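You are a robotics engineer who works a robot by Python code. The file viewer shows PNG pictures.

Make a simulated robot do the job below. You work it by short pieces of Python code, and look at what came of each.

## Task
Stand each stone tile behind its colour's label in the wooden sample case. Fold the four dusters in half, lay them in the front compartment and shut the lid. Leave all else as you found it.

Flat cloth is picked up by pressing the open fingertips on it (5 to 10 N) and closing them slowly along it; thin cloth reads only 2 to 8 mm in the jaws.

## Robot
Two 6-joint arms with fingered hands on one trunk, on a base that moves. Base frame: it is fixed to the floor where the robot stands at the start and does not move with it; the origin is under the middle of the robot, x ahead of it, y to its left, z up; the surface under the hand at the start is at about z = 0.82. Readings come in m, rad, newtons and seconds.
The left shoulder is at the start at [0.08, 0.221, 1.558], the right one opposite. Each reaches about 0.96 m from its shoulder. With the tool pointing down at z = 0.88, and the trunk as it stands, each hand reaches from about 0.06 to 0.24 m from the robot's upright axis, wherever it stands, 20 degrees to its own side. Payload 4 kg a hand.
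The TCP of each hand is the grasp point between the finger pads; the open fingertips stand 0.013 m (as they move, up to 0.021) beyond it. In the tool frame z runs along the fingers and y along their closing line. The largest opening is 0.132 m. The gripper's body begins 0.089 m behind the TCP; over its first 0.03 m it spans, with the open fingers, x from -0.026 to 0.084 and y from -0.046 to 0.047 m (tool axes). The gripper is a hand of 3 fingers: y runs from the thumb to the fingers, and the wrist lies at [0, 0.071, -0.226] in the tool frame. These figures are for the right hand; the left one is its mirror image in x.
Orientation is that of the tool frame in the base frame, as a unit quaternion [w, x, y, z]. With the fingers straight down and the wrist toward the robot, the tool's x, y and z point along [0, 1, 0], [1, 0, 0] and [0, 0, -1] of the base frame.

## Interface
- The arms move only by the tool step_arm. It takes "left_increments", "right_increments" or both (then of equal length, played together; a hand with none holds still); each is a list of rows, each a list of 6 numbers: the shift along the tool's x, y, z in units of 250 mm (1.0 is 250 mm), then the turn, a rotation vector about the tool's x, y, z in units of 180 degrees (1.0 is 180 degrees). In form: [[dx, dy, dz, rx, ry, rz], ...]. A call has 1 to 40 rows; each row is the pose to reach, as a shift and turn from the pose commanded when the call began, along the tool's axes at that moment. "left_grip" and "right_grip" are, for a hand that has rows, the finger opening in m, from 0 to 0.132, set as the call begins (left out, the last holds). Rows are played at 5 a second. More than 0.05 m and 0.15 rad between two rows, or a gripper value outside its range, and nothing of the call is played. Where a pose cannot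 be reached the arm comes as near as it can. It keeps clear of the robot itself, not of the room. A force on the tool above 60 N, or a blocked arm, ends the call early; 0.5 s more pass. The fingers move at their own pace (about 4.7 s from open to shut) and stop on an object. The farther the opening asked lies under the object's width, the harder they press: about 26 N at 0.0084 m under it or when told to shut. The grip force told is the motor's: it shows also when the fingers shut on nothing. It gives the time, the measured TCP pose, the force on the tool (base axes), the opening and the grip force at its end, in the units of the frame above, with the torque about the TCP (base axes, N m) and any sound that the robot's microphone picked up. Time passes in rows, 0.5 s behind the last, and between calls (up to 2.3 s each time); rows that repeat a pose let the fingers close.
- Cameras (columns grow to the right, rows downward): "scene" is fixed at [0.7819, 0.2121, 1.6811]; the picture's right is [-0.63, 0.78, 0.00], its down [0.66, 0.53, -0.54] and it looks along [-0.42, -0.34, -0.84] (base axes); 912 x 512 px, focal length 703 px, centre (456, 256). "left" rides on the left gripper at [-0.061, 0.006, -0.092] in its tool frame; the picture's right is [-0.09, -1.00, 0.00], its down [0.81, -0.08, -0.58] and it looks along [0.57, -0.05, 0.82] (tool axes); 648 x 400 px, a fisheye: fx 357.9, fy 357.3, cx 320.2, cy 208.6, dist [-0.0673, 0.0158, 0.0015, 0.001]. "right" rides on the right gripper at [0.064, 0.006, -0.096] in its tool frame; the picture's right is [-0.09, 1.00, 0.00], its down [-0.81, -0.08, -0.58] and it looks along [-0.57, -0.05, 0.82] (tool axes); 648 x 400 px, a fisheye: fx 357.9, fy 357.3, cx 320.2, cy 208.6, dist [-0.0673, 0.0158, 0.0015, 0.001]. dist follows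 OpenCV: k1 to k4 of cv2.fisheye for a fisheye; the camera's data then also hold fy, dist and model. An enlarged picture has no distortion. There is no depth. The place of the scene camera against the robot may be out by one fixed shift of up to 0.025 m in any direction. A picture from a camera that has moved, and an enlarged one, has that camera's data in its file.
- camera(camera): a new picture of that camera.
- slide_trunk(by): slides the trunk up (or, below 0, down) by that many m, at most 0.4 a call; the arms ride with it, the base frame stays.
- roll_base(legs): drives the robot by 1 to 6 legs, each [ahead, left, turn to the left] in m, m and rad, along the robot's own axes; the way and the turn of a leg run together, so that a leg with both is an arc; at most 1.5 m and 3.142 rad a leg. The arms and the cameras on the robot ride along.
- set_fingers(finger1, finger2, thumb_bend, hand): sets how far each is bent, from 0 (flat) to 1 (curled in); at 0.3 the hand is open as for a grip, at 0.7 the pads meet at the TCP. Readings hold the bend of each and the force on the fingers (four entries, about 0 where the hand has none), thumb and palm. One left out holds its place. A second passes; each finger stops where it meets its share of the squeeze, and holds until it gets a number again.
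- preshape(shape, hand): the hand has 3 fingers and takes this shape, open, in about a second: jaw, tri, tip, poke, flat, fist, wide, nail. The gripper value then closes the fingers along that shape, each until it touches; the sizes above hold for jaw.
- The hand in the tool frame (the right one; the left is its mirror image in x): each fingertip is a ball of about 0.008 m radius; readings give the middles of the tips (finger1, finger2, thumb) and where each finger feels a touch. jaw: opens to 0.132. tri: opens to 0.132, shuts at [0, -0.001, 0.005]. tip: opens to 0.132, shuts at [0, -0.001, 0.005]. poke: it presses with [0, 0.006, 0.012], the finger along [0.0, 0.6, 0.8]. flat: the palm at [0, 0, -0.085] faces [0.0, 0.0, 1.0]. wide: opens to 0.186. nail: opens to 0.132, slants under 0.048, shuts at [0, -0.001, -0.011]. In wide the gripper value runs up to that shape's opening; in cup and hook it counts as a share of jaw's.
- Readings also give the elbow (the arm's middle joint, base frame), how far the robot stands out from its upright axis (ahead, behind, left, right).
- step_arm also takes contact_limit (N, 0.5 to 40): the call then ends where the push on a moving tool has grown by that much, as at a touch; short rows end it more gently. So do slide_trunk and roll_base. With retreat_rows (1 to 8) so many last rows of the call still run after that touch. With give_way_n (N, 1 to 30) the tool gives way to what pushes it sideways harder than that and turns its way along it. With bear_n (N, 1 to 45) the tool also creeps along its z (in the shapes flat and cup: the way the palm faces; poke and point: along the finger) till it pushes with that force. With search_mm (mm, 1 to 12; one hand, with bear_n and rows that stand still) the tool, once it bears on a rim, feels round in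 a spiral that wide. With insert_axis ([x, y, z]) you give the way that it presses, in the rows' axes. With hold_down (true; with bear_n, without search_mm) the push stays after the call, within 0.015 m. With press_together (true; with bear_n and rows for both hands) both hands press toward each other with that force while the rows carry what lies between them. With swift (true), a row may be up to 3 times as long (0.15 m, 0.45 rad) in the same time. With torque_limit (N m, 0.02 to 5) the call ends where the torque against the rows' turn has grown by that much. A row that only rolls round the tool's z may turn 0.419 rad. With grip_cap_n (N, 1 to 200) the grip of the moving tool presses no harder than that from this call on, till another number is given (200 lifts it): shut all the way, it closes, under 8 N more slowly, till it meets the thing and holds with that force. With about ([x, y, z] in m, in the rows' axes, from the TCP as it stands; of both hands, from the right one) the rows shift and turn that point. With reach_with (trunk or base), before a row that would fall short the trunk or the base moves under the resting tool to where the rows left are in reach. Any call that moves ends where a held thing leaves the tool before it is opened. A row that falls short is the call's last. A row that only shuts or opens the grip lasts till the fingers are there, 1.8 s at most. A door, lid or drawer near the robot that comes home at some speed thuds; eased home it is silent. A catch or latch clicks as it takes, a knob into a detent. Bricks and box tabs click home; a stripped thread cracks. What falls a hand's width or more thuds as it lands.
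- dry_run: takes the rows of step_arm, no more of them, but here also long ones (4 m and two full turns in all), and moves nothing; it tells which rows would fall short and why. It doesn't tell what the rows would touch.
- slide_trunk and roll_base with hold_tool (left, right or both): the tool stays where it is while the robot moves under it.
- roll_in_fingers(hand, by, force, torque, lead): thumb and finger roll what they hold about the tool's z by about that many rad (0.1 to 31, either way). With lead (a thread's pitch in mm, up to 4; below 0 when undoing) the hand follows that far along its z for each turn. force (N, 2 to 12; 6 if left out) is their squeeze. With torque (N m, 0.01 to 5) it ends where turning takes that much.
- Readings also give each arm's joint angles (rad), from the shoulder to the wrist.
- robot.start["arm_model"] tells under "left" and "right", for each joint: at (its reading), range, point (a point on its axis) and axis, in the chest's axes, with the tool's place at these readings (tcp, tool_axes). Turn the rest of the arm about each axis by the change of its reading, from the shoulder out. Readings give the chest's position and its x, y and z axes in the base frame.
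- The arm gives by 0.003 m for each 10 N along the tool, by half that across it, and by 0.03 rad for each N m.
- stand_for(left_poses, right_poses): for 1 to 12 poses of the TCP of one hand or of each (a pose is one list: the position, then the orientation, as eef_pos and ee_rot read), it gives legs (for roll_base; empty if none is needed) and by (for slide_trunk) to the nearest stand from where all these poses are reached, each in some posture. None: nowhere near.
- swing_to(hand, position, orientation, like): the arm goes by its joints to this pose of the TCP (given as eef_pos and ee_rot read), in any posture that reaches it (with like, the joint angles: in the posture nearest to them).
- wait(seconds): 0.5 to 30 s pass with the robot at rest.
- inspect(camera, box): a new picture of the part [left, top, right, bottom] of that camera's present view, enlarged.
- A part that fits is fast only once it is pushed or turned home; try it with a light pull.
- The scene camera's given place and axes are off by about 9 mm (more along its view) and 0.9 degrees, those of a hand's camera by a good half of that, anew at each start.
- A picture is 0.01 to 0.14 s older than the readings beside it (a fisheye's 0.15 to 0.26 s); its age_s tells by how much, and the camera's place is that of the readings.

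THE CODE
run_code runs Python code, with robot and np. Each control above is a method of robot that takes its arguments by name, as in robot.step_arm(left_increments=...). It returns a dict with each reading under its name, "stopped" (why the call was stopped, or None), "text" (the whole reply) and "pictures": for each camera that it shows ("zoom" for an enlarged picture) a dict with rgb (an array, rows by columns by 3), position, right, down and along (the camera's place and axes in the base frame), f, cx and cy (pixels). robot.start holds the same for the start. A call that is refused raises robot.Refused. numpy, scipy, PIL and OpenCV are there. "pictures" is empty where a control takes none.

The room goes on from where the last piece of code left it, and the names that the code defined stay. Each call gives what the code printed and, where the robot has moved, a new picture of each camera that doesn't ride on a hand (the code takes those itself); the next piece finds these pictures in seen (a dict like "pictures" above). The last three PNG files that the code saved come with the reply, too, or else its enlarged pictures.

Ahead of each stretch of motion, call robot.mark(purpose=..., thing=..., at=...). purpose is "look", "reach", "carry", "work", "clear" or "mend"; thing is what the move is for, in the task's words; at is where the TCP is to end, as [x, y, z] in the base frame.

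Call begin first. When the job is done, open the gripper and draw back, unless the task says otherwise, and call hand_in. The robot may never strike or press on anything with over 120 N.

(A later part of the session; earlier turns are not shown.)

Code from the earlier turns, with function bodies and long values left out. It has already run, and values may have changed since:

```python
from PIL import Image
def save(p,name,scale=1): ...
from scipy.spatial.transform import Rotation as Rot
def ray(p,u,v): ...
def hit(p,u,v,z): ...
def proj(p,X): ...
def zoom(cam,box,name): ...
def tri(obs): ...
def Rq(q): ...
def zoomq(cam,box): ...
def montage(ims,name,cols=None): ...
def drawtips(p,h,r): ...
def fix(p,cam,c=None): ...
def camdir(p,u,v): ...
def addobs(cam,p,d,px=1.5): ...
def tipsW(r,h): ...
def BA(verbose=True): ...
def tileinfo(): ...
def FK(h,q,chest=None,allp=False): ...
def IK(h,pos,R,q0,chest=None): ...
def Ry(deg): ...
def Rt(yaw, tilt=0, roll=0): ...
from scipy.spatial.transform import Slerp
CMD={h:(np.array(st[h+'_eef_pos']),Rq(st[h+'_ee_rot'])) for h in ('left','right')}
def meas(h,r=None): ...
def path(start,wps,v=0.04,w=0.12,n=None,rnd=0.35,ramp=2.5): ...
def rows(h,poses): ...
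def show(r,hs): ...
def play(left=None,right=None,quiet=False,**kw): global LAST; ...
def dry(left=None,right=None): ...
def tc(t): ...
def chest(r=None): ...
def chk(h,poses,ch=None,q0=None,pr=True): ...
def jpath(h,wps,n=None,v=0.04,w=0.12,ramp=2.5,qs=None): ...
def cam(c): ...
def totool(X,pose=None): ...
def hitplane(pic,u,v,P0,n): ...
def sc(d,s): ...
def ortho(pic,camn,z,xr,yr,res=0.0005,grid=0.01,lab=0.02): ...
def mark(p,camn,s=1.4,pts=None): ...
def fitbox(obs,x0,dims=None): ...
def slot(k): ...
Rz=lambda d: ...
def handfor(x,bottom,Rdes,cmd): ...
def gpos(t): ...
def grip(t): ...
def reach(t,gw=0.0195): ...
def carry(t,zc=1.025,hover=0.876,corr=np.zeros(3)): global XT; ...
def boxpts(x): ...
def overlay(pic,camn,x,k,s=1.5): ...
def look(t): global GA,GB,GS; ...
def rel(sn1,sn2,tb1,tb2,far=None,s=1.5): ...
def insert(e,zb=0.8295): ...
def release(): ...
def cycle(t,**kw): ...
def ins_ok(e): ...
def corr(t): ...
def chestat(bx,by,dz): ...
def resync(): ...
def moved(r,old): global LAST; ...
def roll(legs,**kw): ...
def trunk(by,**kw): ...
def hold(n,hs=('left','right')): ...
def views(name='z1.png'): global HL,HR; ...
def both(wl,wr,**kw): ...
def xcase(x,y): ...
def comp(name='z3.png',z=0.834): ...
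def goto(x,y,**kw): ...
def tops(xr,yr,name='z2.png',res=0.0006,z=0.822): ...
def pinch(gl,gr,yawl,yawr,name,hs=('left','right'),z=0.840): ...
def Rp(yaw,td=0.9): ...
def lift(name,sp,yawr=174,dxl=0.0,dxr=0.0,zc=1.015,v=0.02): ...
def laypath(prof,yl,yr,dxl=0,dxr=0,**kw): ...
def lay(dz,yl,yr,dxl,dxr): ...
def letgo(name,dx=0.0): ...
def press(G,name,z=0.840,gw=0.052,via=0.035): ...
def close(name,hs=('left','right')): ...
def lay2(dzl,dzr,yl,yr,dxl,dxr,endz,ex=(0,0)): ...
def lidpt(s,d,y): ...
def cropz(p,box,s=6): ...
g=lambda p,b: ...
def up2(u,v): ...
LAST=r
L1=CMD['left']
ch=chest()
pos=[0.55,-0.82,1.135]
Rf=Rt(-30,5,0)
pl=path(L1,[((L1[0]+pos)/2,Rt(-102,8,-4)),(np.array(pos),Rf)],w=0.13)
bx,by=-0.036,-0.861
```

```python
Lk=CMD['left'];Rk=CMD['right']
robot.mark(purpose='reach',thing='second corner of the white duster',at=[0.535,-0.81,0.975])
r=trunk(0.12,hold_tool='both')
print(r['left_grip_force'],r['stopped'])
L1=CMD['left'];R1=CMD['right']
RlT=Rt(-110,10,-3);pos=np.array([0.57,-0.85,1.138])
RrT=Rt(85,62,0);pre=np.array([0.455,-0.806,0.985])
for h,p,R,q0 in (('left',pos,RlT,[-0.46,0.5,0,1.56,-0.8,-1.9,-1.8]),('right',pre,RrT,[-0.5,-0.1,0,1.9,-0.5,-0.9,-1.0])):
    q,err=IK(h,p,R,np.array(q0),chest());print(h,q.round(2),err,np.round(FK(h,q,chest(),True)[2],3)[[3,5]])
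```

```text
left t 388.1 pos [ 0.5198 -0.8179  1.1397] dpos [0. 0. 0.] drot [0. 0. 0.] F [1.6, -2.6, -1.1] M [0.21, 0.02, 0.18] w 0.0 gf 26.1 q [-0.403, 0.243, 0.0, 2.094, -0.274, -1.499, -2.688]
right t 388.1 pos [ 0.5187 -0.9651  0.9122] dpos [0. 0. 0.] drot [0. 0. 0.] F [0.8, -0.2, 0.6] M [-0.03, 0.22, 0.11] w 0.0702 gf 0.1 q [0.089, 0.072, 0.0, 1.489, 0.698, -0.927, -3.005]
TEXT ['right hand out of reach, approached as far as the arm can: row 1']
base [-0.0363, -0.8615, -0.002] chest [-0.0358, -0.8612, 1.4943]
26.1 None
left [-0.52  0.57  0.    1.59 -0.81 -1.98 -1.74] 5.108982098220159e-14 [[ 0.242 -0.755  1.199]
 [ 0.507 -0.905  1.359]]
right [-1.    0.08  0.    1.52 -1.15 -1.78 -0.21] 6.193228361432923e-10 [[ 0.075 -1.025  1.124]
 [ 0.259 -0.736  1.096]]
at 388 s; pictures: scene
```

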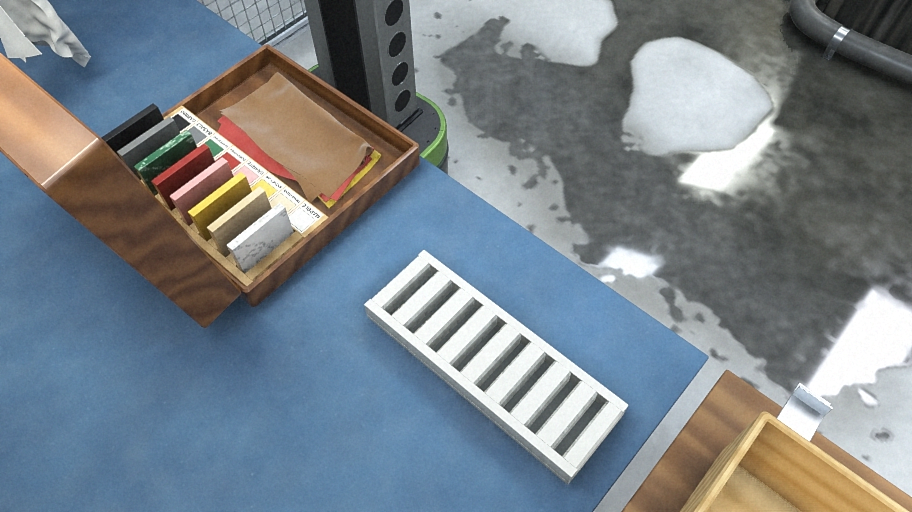

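```python
ch=chest()
def segd(A,B):
    a=np.vstack([np.linspace(A[i],A[i+1],12) for i in range(len(A)-1)]);b=np.vstack([np.linspace(B[i],B[i+1],12) for i in range(len(B)-1)])
    return np.linalg.norm(a[:,None]-b[None],axis=2).min()
def arm(h,q):
    p,R,pts=FK(h,q,ch,True);return [pts[1],pts[3],pts[5],p+R@[0,0,-0.12]]
def Rw(yaw,tilt):  # right hand, leaning about its own closing line, fingers toward tool -x
    return Ry(yaw)@Rot.from_euler('y',-tilt,degrees=True).as_matrix()
print(Rw(170,45).round(2),Rt(170,0,45).round(2))
for lp in ([0.55,-0.77,1.135],[0.58,-0.79,1.135]):
  for ly,lt in ((-110,15),(-100,25),(-90,35)):
    ql,e1=IK('left',np.array(lp),Rt(ly,lt,0),np.array([-0.46,0.5,0,1.56,-0.8,-1.9,-1.6]),ch)
    th=ly+175;FL=np.array(lp)+Rz(th)@[0.025,0.05,-0.168]
    for ry in (th+35,th+50):
      for rt in (62,75):
        R=Rw(ry,rt);out=[]
        for back in (0.07,-0.015):
            qr,e2=IK('right',FL-back*R[:,2],R,np.array([-0.5,0.0,0,1.7,-0.3,-1.3,-1.2]),ch);out.append((round(segd(arm('left',ql),arm('right',qr)),3),round(e2,3)))
        print(lp,ly,lt,'qL',ql[4:].round(2),round(e1,3),'right',ry,rt,qr.round(2),out)
```

```text
[[-0.12 -0.98  0.12]
 [-0.7   0.17  0.7 ]
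 [-0.71  0.   -0.71]] [[-0.17 -0.98  0.  ]
 [-0.7   0.12  0.71]
 [-0.7   0.12 -0.71]]
[0.55, -0.77, 1.135] -110 15 qL [-0.87 -1.9  -1.84] 0.0 right 100 62 [-0.95  0.3   0.    1.14 -1.21 -1.49 -0.22] [(np.float64(0.065), np.float64(0.0)), (np.float64(0.107), np.float64(0.0))]
[0.55, -0.77, 1.135] -110 15 qL [-0.87 -1.9  -1.84] 0.0 right 100 75 [-0.97  0.31  0.    0.99 -1.39 -1.47  0.08] [(np.float64(0.115), np.float64(0.0)), (np.float64(0.126), np.float64(0.0))]
[0.55, -0.77, 1.135] -110 15 qL [-0.87 -1.9  -1.84] 0.0 right 115 62 [-0.88  0.17  0.    1.32 -1.21 -1.21 -0.38] [(np.float64(0.091), np.float64(0.0)), (np.float64(0.131), np.float64(0.0))]
[0.55, -0.77, 1.135] -110 15 qL [-0.87 -1.9  -1.84] 0.0 right 115 75 [-0.9   0.16  0.    1.2  -1.44 -1.16 -0.03] [(np.float64(0.141), np.float64(0.0)), (np.float64(0.159), np.float64(0.0))]
[0.55, -0.77, 1.135] -100 25 qL [-0.92 -1.9  -1.6 ] 0.0 right 110 62 [-0.91  0.18  0.    1.3  -1.21 -1.31 -0.34] [(np.float64(0.08), np.float64(0.0)), (np.float64(0.125), np.float64(0.0))]
[0.55, -0.77, 1.135] -100 25 qL [-0.92 -1.9  -1.6 ] 0.0 right 110 75 [-0.93  0.17  0.    1.18 -1.42 -1.27 -0.  ] [(np.float64(0.127), np.float64(0.0)), (np.float64(0.15), np.float64(0.0))]
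[0.55, -0.77, 1.135] -100 25 qL [-0.92 -1.9  -1.6 ] 0.0 right 125 62 [-0.82  0.08  0.    1.43 -1.17 -1.   -0.5 ] [(np.float64(0.124), np.float64(0.0)), (np.float64(0.15), np.float64(0.0))]
[0.55, -0.77, 1.135] -100 25 qL [-0.92 -1.9  -1.6 ] 0.0 right 125 75 [-0.83  0.06  0.    1.32 -1.46 -0.92 -0.08] [(np.float64(0.174), np.float64(0.0)), (np.float64(0.181), np.float64(0.0))]
[0.55, -0.77, 1.135] -90 35 qL [-0.95 -1.88 -1.33] 0.0 right 120 62 [-0.86  0.08  0.    1.43 -1.19 -1.11 -0.45] [(np.float64(0.111), np.float64(0.0)), (np.float64(0.144), np.float64(0.0))]
[0.55, -0.77, 1.135] -90 35 qL [-0.95 -1.88 -1.33] 0.0 right 120 75 [-0.87  0.07  0.    1.31 -1.45 -1.04 -0.07] [(np.float64(0.162), np.float64(0.0)), (np.float64(0.174), np.float64(0.0))]
[0.55, -0.77, 1.135] -90 35 qL [-0.95 -1.88 -1.33] 0.0 right 135 62 [-0.74  0.01  0.    1.51 -1.08 -0.77 -0.66] [(np.float64(0.16), np.float64(0.0)), (np.float64(0.17), np.float64(0.0))]
[0.55, -0.77, 1.135] -90 35 qL [-0.95 -1.88 -1.33] 0.0 right 135 75 [-0.74 -0.01  0.    1.4  -1.47 -0.66 -0.14] [(np.float64(0.213), np.float64(0.0)), (np.float64(0.205), np.float64(0.0))]
[0.58, -0.79, 1.135] -110 15 qL [-0.86 -1.88 -1.79] 0.0 right 100 62 [-0.87  0.31  0.    1.12 -1.22 -1.42 -0.24] [(np.float64(0.082), np.float64(0.0)), (np.float64(0.119), np.float64(0.0))]
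[0.58, -0.79, 1.135] -110 15 qL [-0.86 -1.88 -1.79] 0.0 right 100 75 [-0.9   0.32  0.    0.98 -1.41 -1.39  0.07] [(np.float64(0.132), np.float64(0.0)), (np.float64(0.139), np.float64(0.0))]
[0.58, -0.79, 1.135] -110 15 qL [-0.86 -1.88 -1.79] 0.0 right 115 62 [-0.8   0.19  0.    1.3  -1.2  -1.13 -0.41] [(np.float64(0.108), np.float64(0.0)), (np.float64(0.145), np.float64(0.0))]
[0.58, -0.79, 1.135] -110 15 qL [-0.86 -1.88 -1.79] 0.0 right 115 75 [-0.82  0.17  0.    1.18 -1.46 -1.07 -0.03] [(np.float64(0.159), np.float64(0.0)), (np.float64(0.172), np.float64(0.0))]
[0.58, -0.79, 1.135] -100 25 qL [-0.91 -1.87 -1.55] 0.0 right 110 62 [-0.83  0.19  0.    1.29 -1.21 -1.24 -0.36] [(np.float64(0.095), np.float64(0.0)), (np.float64(0.135), np.float64(0.0))]
[0.58, -0.79, 1.135] -100 25 qL [-0.91 -1.87 -1.55] 0.0 right 110 75 [-0.85  0.18  0.    1.17 -1.44 -1.19 -0.01] [(np.float64(0.144), np.float64(0.0)), (np.float64(0.161), np.float64(0.0))]
[0.58, -0.79, 1.135] -100 25 qL [-0.91 -1.87 -1.55] 0.0 right 125 62 [-0.74  0.1   0.    1.41 -1.15 -0.92 -0.54] [(np.float64(0.136), np.float64(0.0)), (np.float64(0.161), np.float64(0.0))]
[0.58, -0.79, 1.135] -100 25 qL [-0.91 -1.87 -1.55] 0.0 right 125 75 [-0.74  0.08  0.    1.3  -1.47 -0.83 -0.09] [(np.float64(0.189), np.float64(0.0)), (np.float64(0.192), np.float64(0.0))]
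[0.58, -0.79, 1.135] -90 35 qL [-0.94 -1.86 -1.29] 0.0 right 120 62 [-0.77  0.1   0.    1.41 -1.18 -1.03 -0.49] [(np.float64(0.121), np.float64(0.0)), (np.float64(0.151), np.float64(0.0))]
[0.58, -0.79, 1.135] -90 35 qL [-0.94 -1.86 -1.29] 0.0 right 120 75 [-0.78  0.08  0.    1.3  -1.46 -0.96 -0.08] [(np.float64(0.174), np.float64(0.0)), (np.float64(0.182), np.float64(0.0))]
[0.58, -0.79, 1.135] -90 35 qL [-0.94 -1.86 -1.29] 0.0 right 135 62 [-0.65  0.04  0.    1.48 -1.04 -0.69 -0.72] [(np.float64(0.168), np.float64(0.0)), (np.float64(0.177), np.float64(0.0))]
[0.58, -0.79, 1.135] -90 35 qL [-0.94 -1.86 -1.29] 0.0 right 135 75 [-0.65  0.02  0.    1.37 -1.48 -0.57 -0.15] [(np.float64(0.223), np.float64(0.0)), (np.float64(0.212), np.float64(0.0))]
at 388 s; pictures: none, as the robot has not moved
```

```python
L1=CMD['left'];R1=CMD['right']
RlT=Rt(-100,23,0);pos=np.array([0.58,-0.79,1.138])
RrT=Rw(125,72);FLe=pos+Rz(75)@[0.025,0.05,-0.168];pre=FLe-0.08*RrT[:,2]+[0,0,-0.005];print(FLe,pre)
pr=jpath('right',[(np.array([0.465,-0.90,0.95]),Rw(150,60)),(pre,RrT)],qs=[np.array([-0.3,0,0,1.7,-0.3,-0.6,-1.7]),np.array([-0.74,0.08,0,1.3,-1.4,-0.83,-0.1])],v=0.02,w=0.07)
pl=path(L1,[(pos,RlT)],n=len(pr)-2);pl+=[pl[-1]]*2
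print(len(pr));
ql=np.array(LAST['left_joint angles']);qr=np.array(LAST['right_joint angles'])
for (a,Ra),(b,Rb) in list(zip(pl,pr)):
    ql,e1=IK('left',a,Ra,ql,ch);qr,e2=IK('right',b,Rb,qr,ch)
    print(a.round(3),b.round(3),qr.round(2),round(e1+e2,3),round(segd(arm('left',ql),arm('right',qr)),3))
d=dry(pl,pr)
```

```text
[ 0.53817418 -0.7529109   0.97      ] [ 0.47584939 -0.79655119  0.98972136]
22
[ 0.52  -0.818  1.14 ] [ 0.518 -0.963  0.911] [ 0.08  0.07  0.    1.48  0.69 -0.91 -2.99] 0.0 0.355
[ 0.523 -0.817  1.14 ] [ 0.515 -0.957  0.909] [ 0.06  0.05  0.    1.5   0.66 -0.87 -2.93] 0.0 0.353
[ 0.526 -0.815  1.14 ] [ 0.51  -0.948  0.908] [ 0.03  0.    0.    1.54  0.61 -0.79 -2.84] 0.0 0.349
[ 0.529 -0.813  1.139] [ 0.504 -0.939  0.908] [-0.   -0.04  0.    1.58  0.55 -0.72 -2.74] 0.0 0.346
[ 0.533 -0.812  1.139] [ 0.498 -0.931  0.911] [-0.04 -0.09  0.    1.62  0.5  -0.64 -2.64] 0.0 0.343
[ 0.536 -0.81   1.139] [ 0.491 -0.923  0.917] [-0.07 -0.14  0.    1.66  0.44 -0.57 -2.53] 0.0 0.341
[ 0.54  -0.809  1.139] [ 0.484 -0.915  0.925] [-0.11 -0.19  0.    1.7   0.39 -0.49 -2.43] 0.0 0.337
[ 0.543 -0.807  1.139] [ 0.475 -0.907  0.937] [-0.14 -0.24  0.    1.75  0.34 -0.41 -2.33] 0.0 0.333
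[ 0.546 -0.806  1.139] [ 0.465 -0.899  0.947] [-0.18 -0.28  0.    1.78  0.27 -0.36 -2.22] 0.0 0.325
[ 0.55  -0.804  1.139] [ 0.458 -0.884  0.94 ] [-0.23 -0.27  0.    1.78  0.13 -0.39 -2.05] 0.0 0.311
[ 0.553 -0.802  1.139] [ 0.451 -0.869  0.929] [-0.29 -0.26  0.    1.76 -0.04 -0.45 -1.85] 0.0 0.294
[ 0.557 -0.801  1.139] [ 0.448 -0.856  0.92 ] [-0.37 -0.25  0.    1.75 -0.23 -0.52 -1.62] 0.0 0.276
[ 0.56  -0.799  1.139] [ 0.448 -0.846  0.914] [-0.44 -0.24  0.    1.74 -0.42 -0.58 -1.39] 0.0 0.257
[ 0.564 -0.798  1.138] [ 0.452 -0.838  0.915] [-0.5  -0.22  0.    1.73 -0.59 -0.65 -1.19] 0.0 0.241
[ 0.567 -0.796  1.138] [ 0.457 -0.832  0.92 ] [-0.56 -0.21  0.    1.72 -0.74 -0.7  -1.01] 0.0 0.228
[ 0.57  -0.794  1.138] [ 0.462 -0.826  0.928] [-0.61 -0.21  0.    1.71 -0.86 -0.74 -0.86] 0.0 0.216
[ 0.574 -0.793  1.138] [ 0.467 -0.82   0.938] [-0.65 -0.2   0.    1.7  -0.97 -0.78 -0.73] 0.0 0.207
[ 0.577 -0.791  1.138] [ 0.471 -0.815  0.95 ] [-0.69 -0.19  0.    1.7  -1.07 -0.82 -0.61] 0.0 0.198
[ 0.579 -0.79   1.138] [ 0.474 -0.808  0.964] [-0.72 -0.19  0.    1.69 -1.17 -0.85 -0.5 ] 0.0 0.191
[ 0.58  -0.79   1.138] [ 0.475 -0.802  0.978] [-0.76 -0.18  0.    1.69 -1.25 -0.88 -0.39] 0.0 0.184
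[ 0.58  -0.79   1.138] [ 0.476 -0.798  0.987] [-0.78 -0.18  0.    1.68 -1.3  -0.9  -0.34] 0.0 0.18
[ 0.58  -0.79   1.138] [ 0.476 -0.797  0.99 ] [-0.78 -0.18  0.    1.68 -1.31 -0.9  -0.32] 0.0 0.179
every row is in reach
left fingertips at the last pose, as now bent (base frame): [[0.571, -0.793, 1.127], [0.592, -0.795, 1.138], [0.582, -0.787, 1.135]]
right fingertips at the last pose, as now bent (base frame): [[0.452, -0.761, 0.976], [0.458, -0.756, 0.999], [0.504, -0.83, 0.988]]
at 392 s; pictures: scene
```

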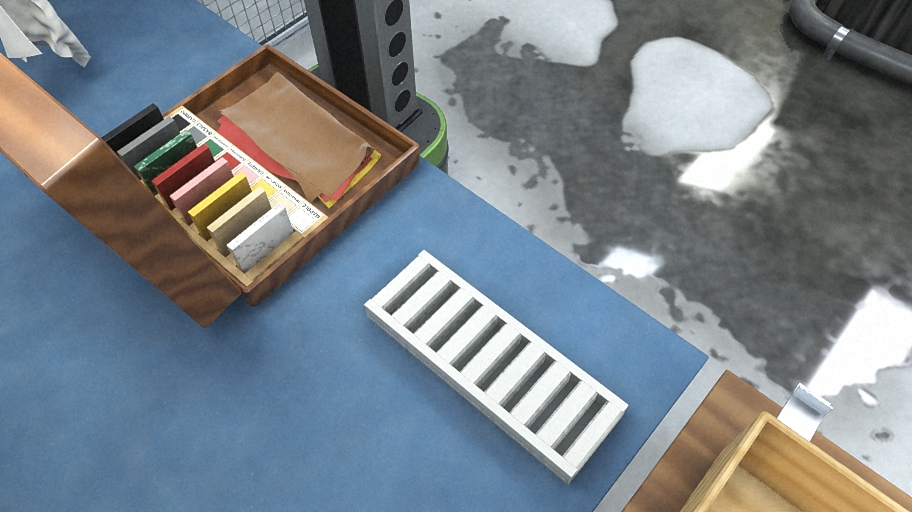

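```python
n=19
pp=path(R1,[(np.array([0.462,-0.895,0.955]),Rw(150,62)),(pre,RrT)],n=n,v=0.02,w=0.07,rnd=2.0)
pl=path(L1,[(pos,RlT)],n=n-2);pl+=[pl[-1]]*2
qr=np.array(LAST['right_joint angles']);Q=[]
for b,Rb in pp: qr,e2=IK('right',b,Rb,qr,ch);Q.append(qr)
print(np.abs(np.diff(Q,axis=0)).max(0).round(2),np.array(Q)[:,5].round(2))
d=dry(pl,pp);assert 'every row is in reach' in d['text']
r=play(pl,pp,right_grip=0.05)
print(r['left_grip_force'])
r=robot.wait(seconds=0.5);LAST=r
views();ZD=zoomq('right',[170,60,470,360])
Image.fromarray(np.ascontiguousarray(np.asarray(ZD['rgb'])[::-1,::-1])).resize((972,972),Image.LANCZOS).save('z2.png')
ZS=zoomq('scene',[0,0,140,140]);save(ZS,'z3.png')
```

```text
[0.08 0.05 0.   0.05 0.41 0.11 0.45] [-0.91 -0.88 -0.83 -0.76 -0.7  -0.62 -0.55 -0.47 -0.39 -0.32 -0.29 -0.31
 -0.38 -0.48 -0.59 -0.7  -0.82 -0.88 -0.9 ]
every row is in reach
left fingertips at the last pose, as now bent (base frame): [[0.571, -0.793, 1.127], [0.592, -0.795, 1.138], [0.582, -0.787, 1.135]]
right fingertips at the last pose, as now bent (base frame): [[0.452, -0.761, 0.976], [0.458, -0.756, 0.999], [0.504, -0.83, 0.988]]
left t 399.2 pos [ 0.58   -0.7892  1.1386] dpos [0.  0.8 0.6] drot [ 0.1  0.3 -0. ] F [0.8, -2.1, -1.2] M [0.2, -0.07, 0.15] w 0.0 gf 25.7 q [-0.466, 0.435, 0.0, 1.772, -0.911, -1.909, -1.593]
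right t 399.2 pos [ 0.4761 -0.7962  0.9897] dpos [ 0.3  0.4 -0. ] drot [ 0.1 -0.1 -0. ] F [2.4, -0.4, 1.9] M [-0.15, 0.52, 0.14] w 0.0505 gf 0.0 q [-0.791, -0.183, 0.0, 1.691, -1.321, -0.911, -0.309]
TEXT ["left joints allow a turn about the tool's z of: [1.396, -0.175]", "right joints allow a turn about the tool's z of: [4.538, -1.222]"]
25.7
at 403 s; pictures: scene, z1.png, z2.png, z3.png
```

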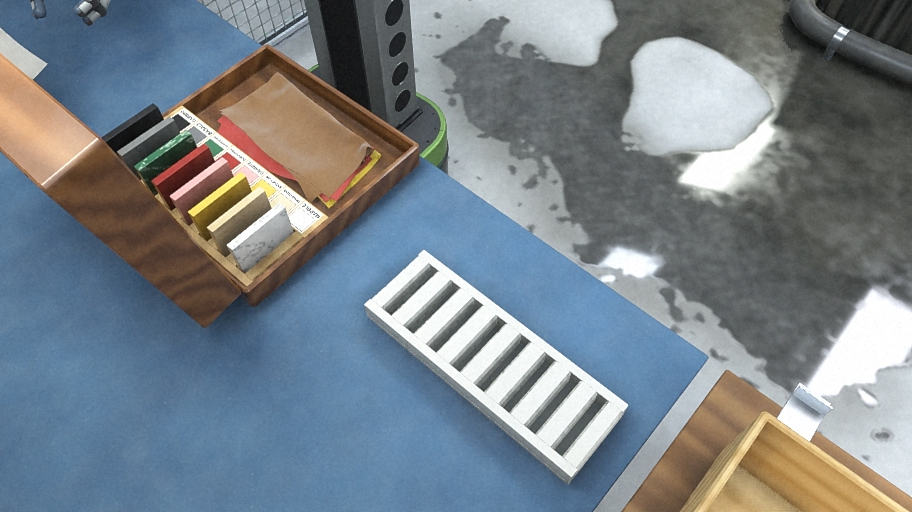

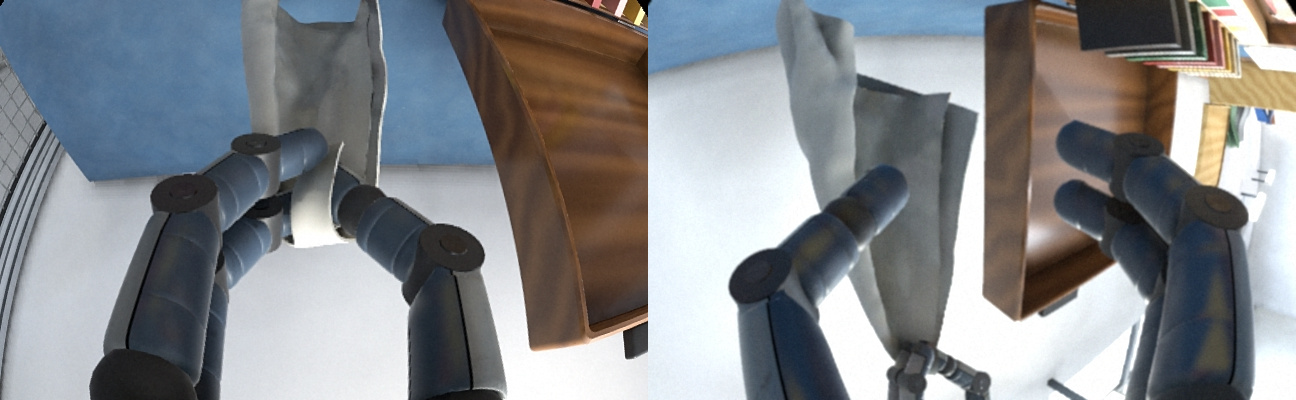

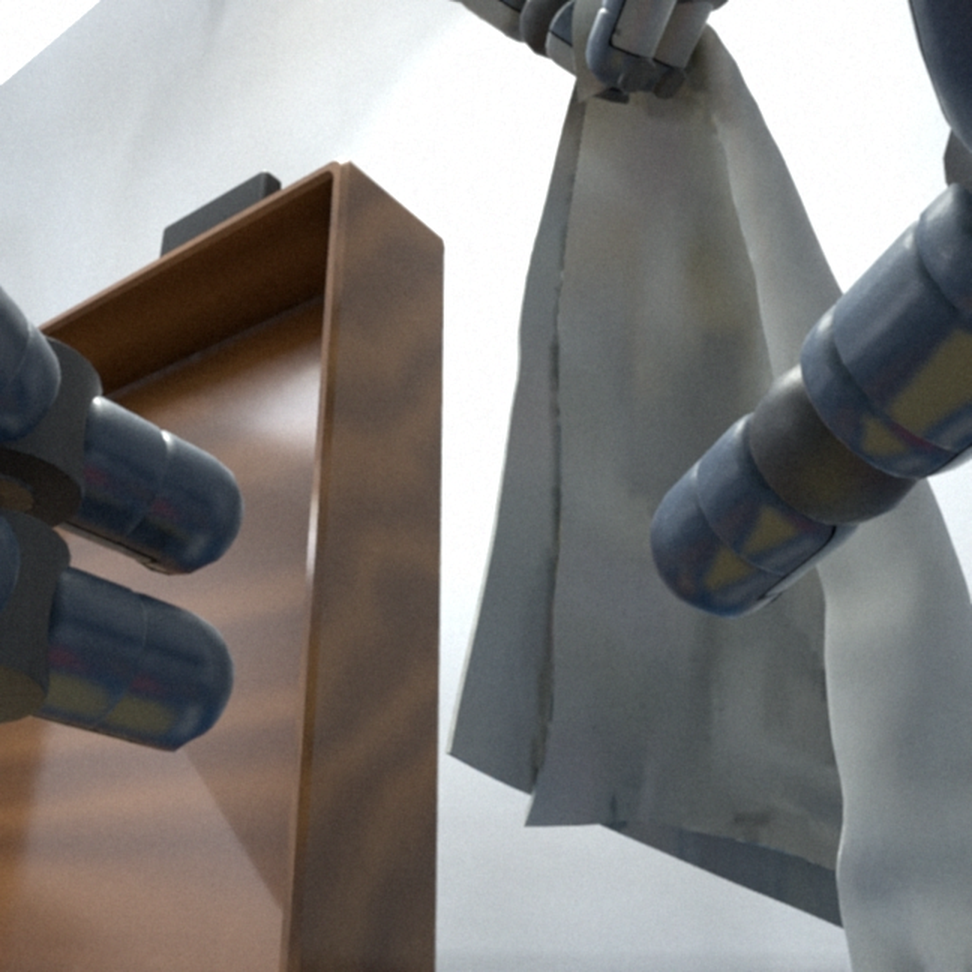

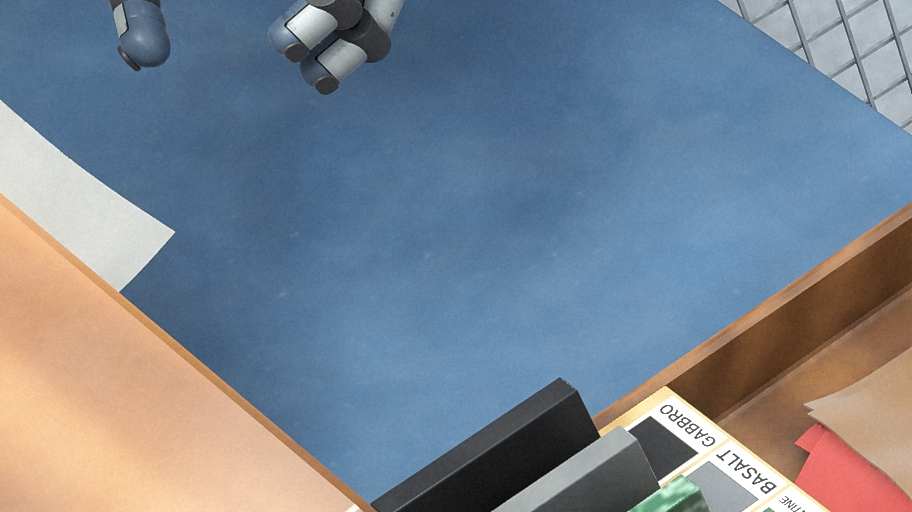

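```python
ZDf=fix(ZD,'right');ZSf=fix(ZS,'scene')
FL,res=tri([(ZDf,*up2(449,753)),(ZSf,175,231)]);print(FL.round(4),res)
o=ZDf['position'];print(np.round(o,3))
for s in (0.0,0.015,0.03,0.045):
    o,dv=ray(ZDf,*up2(526,826));X=o+dv*(np.linalg.norm(FL-o)+s);print(s,X.round(3),np.linalg.norm(X-meas('left')[0]).round(3))
ZG=zoomq('right',[255,65,345,155]);Image.fromarray(np.ascontiguousarray(np.asarray(ZG['rgb'])[::-1,::-1])).save('z1.png')
ZH=zoomq('left',[300,0,420,140]);save(ZH,'z2.png')
```

```text
[ 0.5498 -0.7446  0.9709] [0.2, 0.2]
[ 0.382 -0.861  0.962]
0.0 [ 0.557 -0.756  0.956] 0.187
0.015 [ 0.57  -0.749  0.955] 0.188
0.03 [ 0.583 -0.741  0.955] 0.19
0.045 [ 0.596 -0.733  0.954] 0.193
at 404 s; pictures: z1.png, z2.png
```

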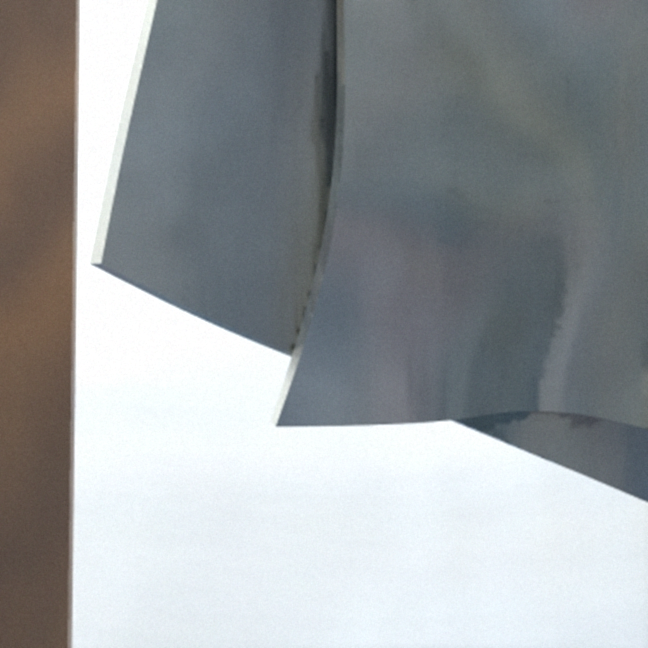

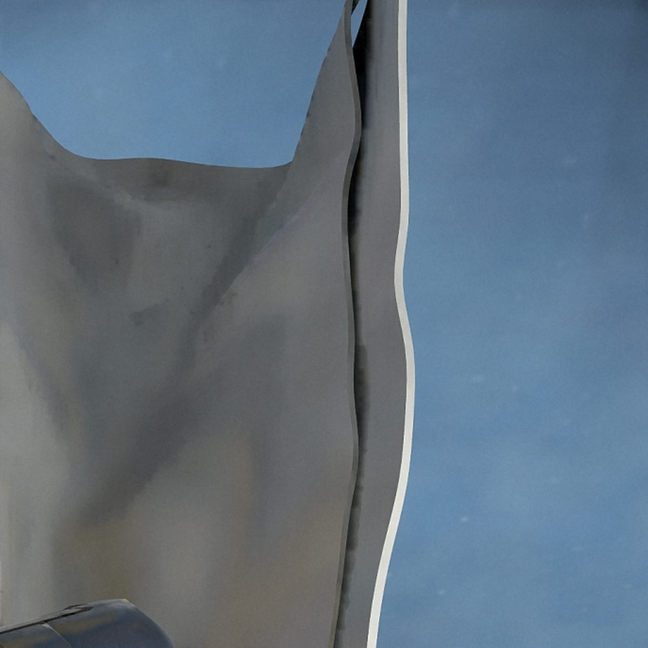

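```python
R1=CMD['right'];RrG=Rw(114,72)
pp_=FL+[0.0145,0.001,0.010];e=pp_-0.005*RrG[:,2]
pr=path(R1,[(e-0.035*RrG[:,2],RrG),(e,RrG)],n=7);pr+=[pr[-1]]*6
d=dry(right=pr);assert 'every row is in reach' in d['text']
robot.mark(purpose='reach',thing='second corner of the white duster',at=[float(v) for v in e])
r=play(right=pr[:7],right_grip=0.03)
views();ZG=zoomq('right',[220,60,420,260]);Image.fromarray(np.ascontiguousarray(np.asarray(ZG['rgb'])[::-1,::-1])).save('z2.png')
```

```text
every row is in reach
right fingertips at the last pose, as now bent (base frame): [[0.548, -0.715, 0.969], [0.554, -0.712, 0.992], [0.577, -0.775, 0.981]]
right t 406.1 pos [ 0.5601 -0.7452  0.9821] dpos [ 0.2  0.4 -0.3] drot [-0.1  0.3  0.1] F [1.0, -1.1, 2.6] M [-0.08, 0.56, 0.1] w 0.0284 gf 0.1 q [-0.817, 0.145, 0.0, 1.316, -1.356, -1.112, -0.206]
TEXT ["right joints allow a turn about the tool's z of: [4.189, -1.571]"]
at 406 s; pictures: scene, z1.png, z2.png
```

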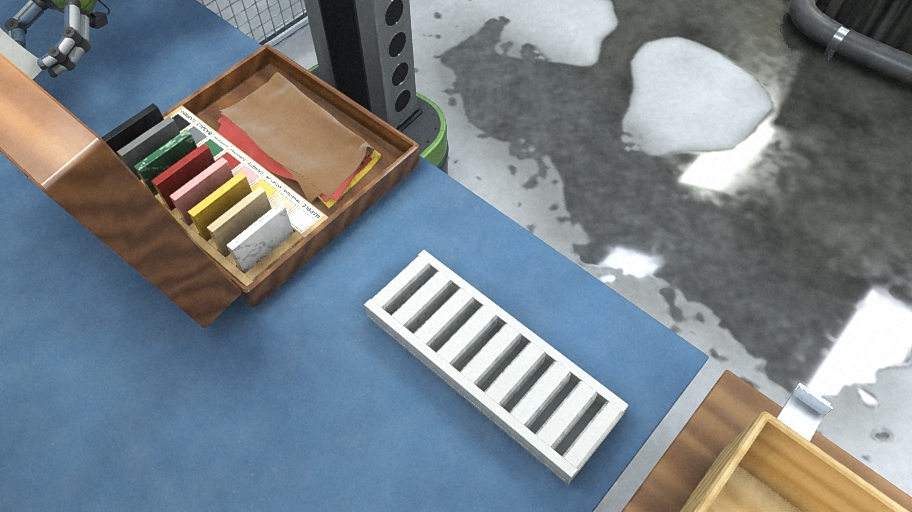

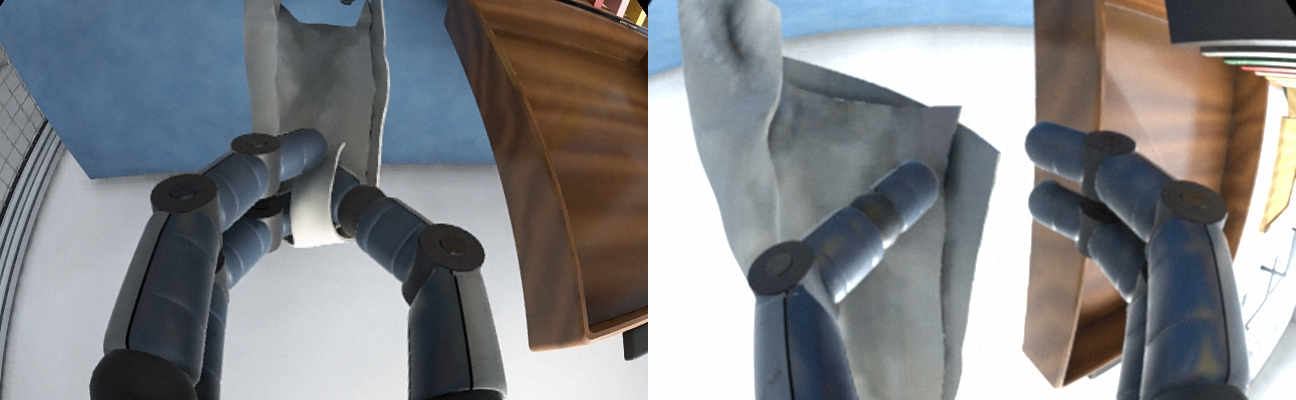

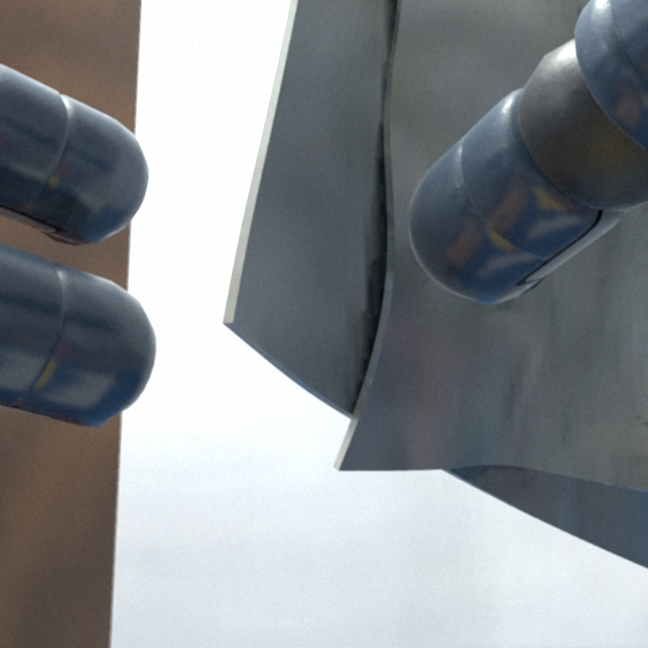

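```python
ZGf=fix(ZG,'right')
A=tri([(ZDf,*up2(449,753)),(ZGf,647-227,647-323),(ZSf,175,231)]);B=tri([(ZDf,*up2(526,826)),(ZGf,647-337,647-469)]);print(A,B)
print(tipsW(LAST,'right').round(4))
p,R=meas('right');print('FL tool',((A[0]-p)@R).round(4),'NR tool',((B[0]-p)@R).round(4))
```

```text
(array([ 0.54979439, -0.74427883,  0.97070772]), [0.2, 0.7, 0.5]) (array([ 0.58039036, -0.74238433,  0.9551466 ]), [0.3, 0.3])
[[ 0.5515 -0.7237  0.9685]
 [ 0.5591 -0.7206  0.9907]
 [ 0.5742 -0.7657  0.9811]]
FL tool [ 0.0137  0.005  -0.005 ] NR tool [ 0.0194 -0.0057  0.0271]
at 406 s; pictures: none, as the robot has not moved
```

```python
R1=CMD['right'];e=R1[0]+0.004*R1[1][:,2]+[0,0,0.001]
r=play(right=[(e,R1[1])]*8,right_grip=0.0)
print(r['right_fingertips']);views()
```

```text
right t 408.1 pos [ 0.5632 -0.7435  0.9823] dpos [-0.2  0.5  0.1] drot [-0.1  0.3  0.1] F [2.2, 0.3, 2.6] M [-0.16, 0.58, -0.06] w 0.0 gf 26.0 q [-0.815, 0.155, 0.0, 1.306, -1.356, -1.108, -0.204]
TEXT ["right joints allow a turn about the tool's z of: [4.189, -1.571]"]
[[0.0117, 0.0038, 0.0051], [-0.0123, 0.0037, 0.0057], [-0.0003, -0.0043, 0.0036]]
at 408 s; pictures: scene, z1.png
```

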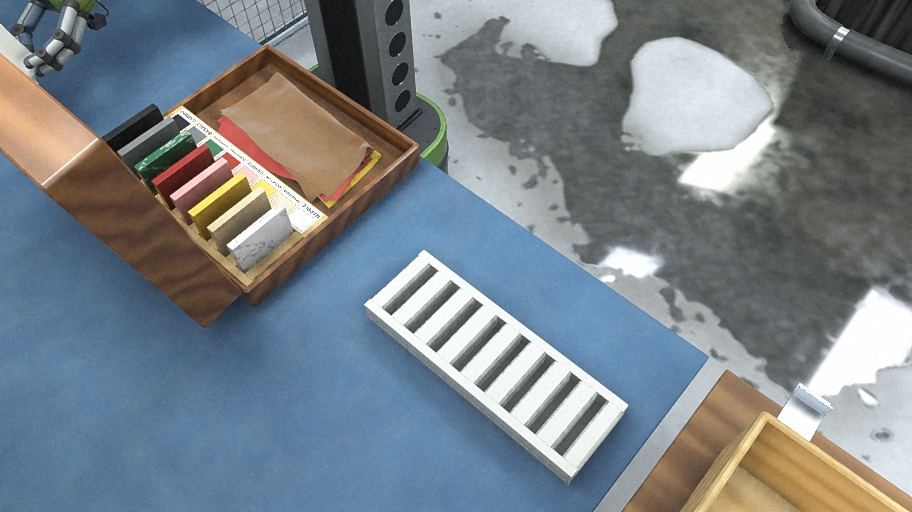

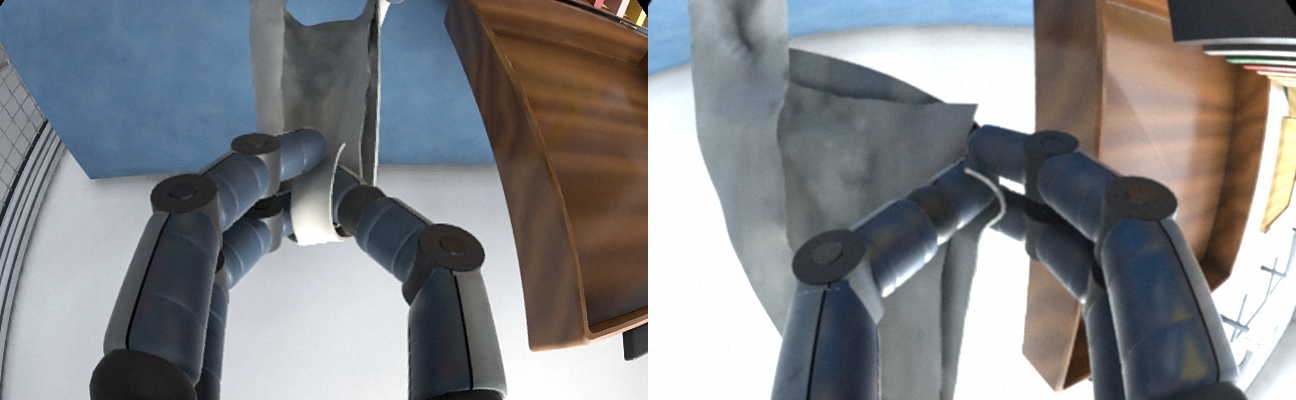

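```python
L1=CMD['left'];R1=CMD['right']
Le=np.array([0.53,-0.765,1.128]);Lm=lambda f:L1[0]+(Le-L1[0])*f
RlE=Rt(-112,18,0)
wl=[(Lm(0.33),L1[1]),(Lm(0.66),Rt(-105,20,0)),(Le,RlE)]
wr=[(Lm(0.33)+[-0.055,-0.02,-0.145],Rw(130,64)),(Lm(0.66)+[-0.04,-0.115,-0.105],Rw(152,48)),(Le+[0,-0.168,-0.025],Rw(170,28))]
n=18
def sp(start,w,n):
    from scipy.interpolate import CubicSpline
    P=np.array([start[0]]+[a for a,b in w]);t=np.linspace(0,1,len(P));cs=CubicSpline(t,P,bc_type='natural')
    sl=Slerp(t,Rot.from_matrix([start[1]]+[b for a,b in w]));k=np.arange(n)+.5;v=np.minimum(1,np.minimum(k,n-k)/2.5);f=np.cumsum(v)/v.sum()
    return [(cs(a),sl(min(a,1.0)).as_matrix()) for a in f]
pl=sp(L1,wl,n);pr=sp(R1,wr,n)
ql=np.array(LAST['left_joint angles']);qr=np.array(LAST['right_joint angles'])
for (a,Ra),(b,Rb) in list(zip(pl,pr)):
    ql,e1=IK('left',a,Ra,ql,ch);qr,e2=IK('right',b,Rb,qr,ch)
    print(round(np.linalg.norm(a-b),3),ql[5].round(2),qr.round(2),round(e1+e2,3),round(segd(arm('left',ql),arm('right',qr)),3))
d=dry(pl,pr)
```

```text
0.163 -1.9 [-0.8   0.15  0.    1.3  -1.36 -1.09 -0.21] 0.0 0.154
0.161 -1.9 [-0.79  0.11  0.    1.36 -1.33 -1.06 -0.26] 0.0 0.156
0.159 -1.9 [-0.78  0.05  0.    1.45 -1.29 -1.   -0.34] 0.0 0.158
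0.158 -1.91 [-0.75 -0.    0.    1.54 -1.23 -0.94 -0.44] 0.0 0.162
0.157 -1.91 [-0.71 -0.05  0.    1.62 -1.17 -0.88 -0.54] 0.0 0.166
0.157 -1.91 [-0.67 -0.1   0.    1.69 -1.08 -0.81 -0.66] 0.0 0.173
0.156 -1.91 [-0.6  -0.14  0.    1.76 -0.95 -0.74 -0.85] 0.0 0.182
0.156 -1.91 [-0.52 -0.16  0.    1.82 -0.76 -0.68 -1.11] 0.0 0.193
0.156 -1.91 [-0.44 -0.17  0.    1.88 -0.52 -0.66 -1.41] 0.0 0.205
0.158 -1.9 [-0.35 -0.16  0.    1.92 -0.29 -0.69 -1.71] 0.0 0.215
0.16 -1.9 [-0.27 -0.13  0.    1.95 -0.09 -0.76 -1.97] 0.0 0.223
0.161 -1.9 [-0.21 -0.09  0.    1.97  0.03 -0.86 -2.16] 0.0 0.226
0.162 -1.89 [-0.18 -0.05  0.    2.    0.09 -0.97 -2.28] 0.0 0.222
0.163 -1.88 [-0.16  0.01  0.    2.01  0.12 -1.08 -2.39] 0.0 0.215
0.164 -1.87 [-0.15  0.07  0.    2.02  0.14 -1.19 -2.47] 0.0 0.206
0.166 -1.87 [-0.14  0.13  0.    2.01  0.14 -1.3  -2.55] 0.0 0.199
0.169 -1.86 [-0.14  0.17  0.    2.01  0.15 -1.36 -2.6 ] 0.0 0.196
0.17 -1.86 [-0.14  0.19  0.    2.01  0.15 -1.38 -2.61] 0.0 0.195
every row is in reach
left fingertips at the last pose, as now bent (base frame): [[0.52, -0.765, 1.118], [0.541, -0.772, 1.127], [0.532, -0.762, 1.126]]
right fingertips at the last pose, as now bent (base frame): [[0.525, -0.94, 1.092], [0.528, -0.919, 1.103], [0.534, -0.932, 1.1]]
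at 408 s; pictures: scene
```

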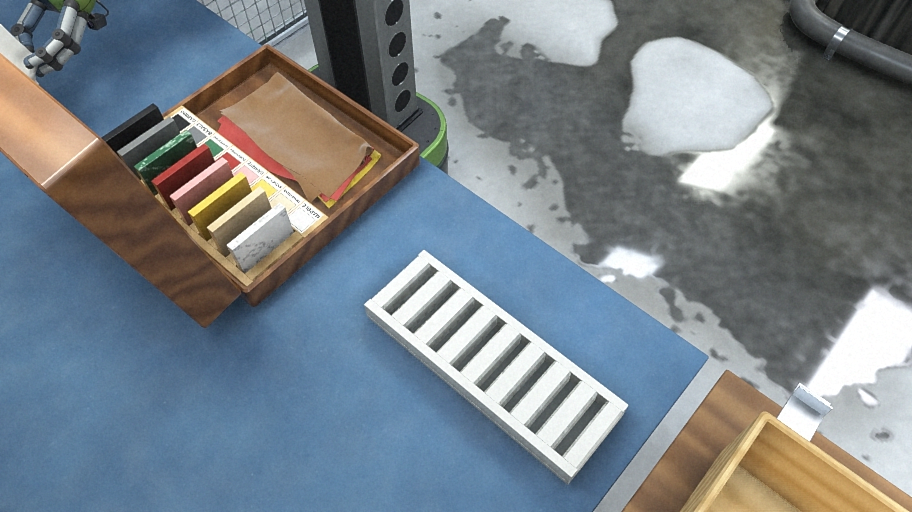

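```python
robot.mark(purpose='mend',thing='white duster, spread between two corners',at=[float(v) for v in pr[-1][0]])
r=play(pl+[pl[-1]]*3,pr+[pr[-1]]*3)
print(r['left_fingertips'],r['right_fingertips'])
views();ZS=zoomq('scene',[0,0,140,140]);save(ZS,'z2.png')
```

```text
left t 412.7 pos [ 0.5301 -0.7652  1.1283] dpos [ 0.1 -0.2  0.3] drot [-0.2  0.1  0. ] F [1.8, -4.9, -0.6] M [0.18, 0.13, 0.21] w 0.0 gf 26.3 q [-0.456, 0.304, 0.0, 1.958, -0.881, -1.869, -1.841]
right t 412.7 pos [ 0.5291 -0.9322  1.1035] dpos [-0.9  0.8  0.5] drot [-0.1 -0.   0. ] F [0.5, 1.9, -0.2] M [0.08, 0.1, 0.02] w 0.0 gf 25.7 q [-0.14, 0.175, 0.0, 2.032, 0.143, -1.388, -2.609]
TEXT ["left joints allow a turn about the tool's z of: [1.222, -0.175]", "right joints allow a turn about the tool's z of: [1.047, -0.349]"]
[[-0.0116, 0.0057, 0.0075], [0.012, 0.0027, 0.005], [-0.0002, -0.0036, 0.003]] [[0.012, 0.0027, 0.0052], [-0.0123, 0.0037, 0.0057], [-0.0004, -0.0031, 0.0022]]
at 413 s; pictures: scene, z1.png, z2.png
```

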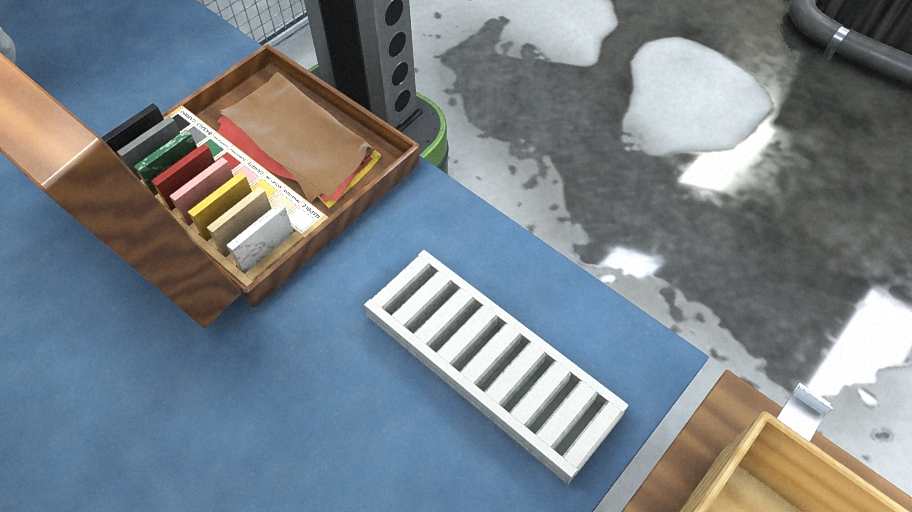

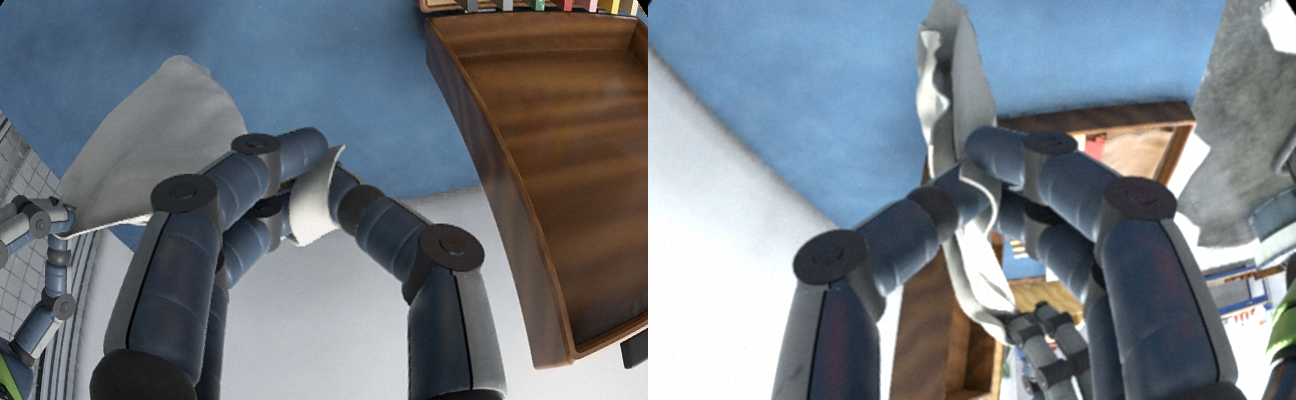

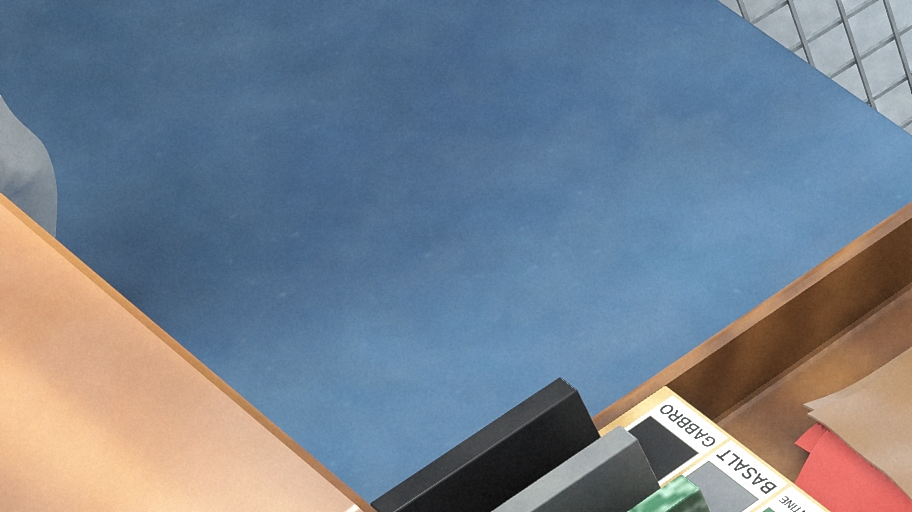

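```python
ZA=zoomq('left',[30,20,290,280]);save(ZA,'z1.png');ZB=zoomq('right',[190,0,420,230]);save(ZB,'z2.png');ZC=zoomq('right',[250,170,450,370]);save(ZC,'z3.png')
ZAf=fix(ZA,'left');ZBf=fix(ZB,'right')
```

```text
at 413 s; pictures: z1.png, z2.png, z3.png
```

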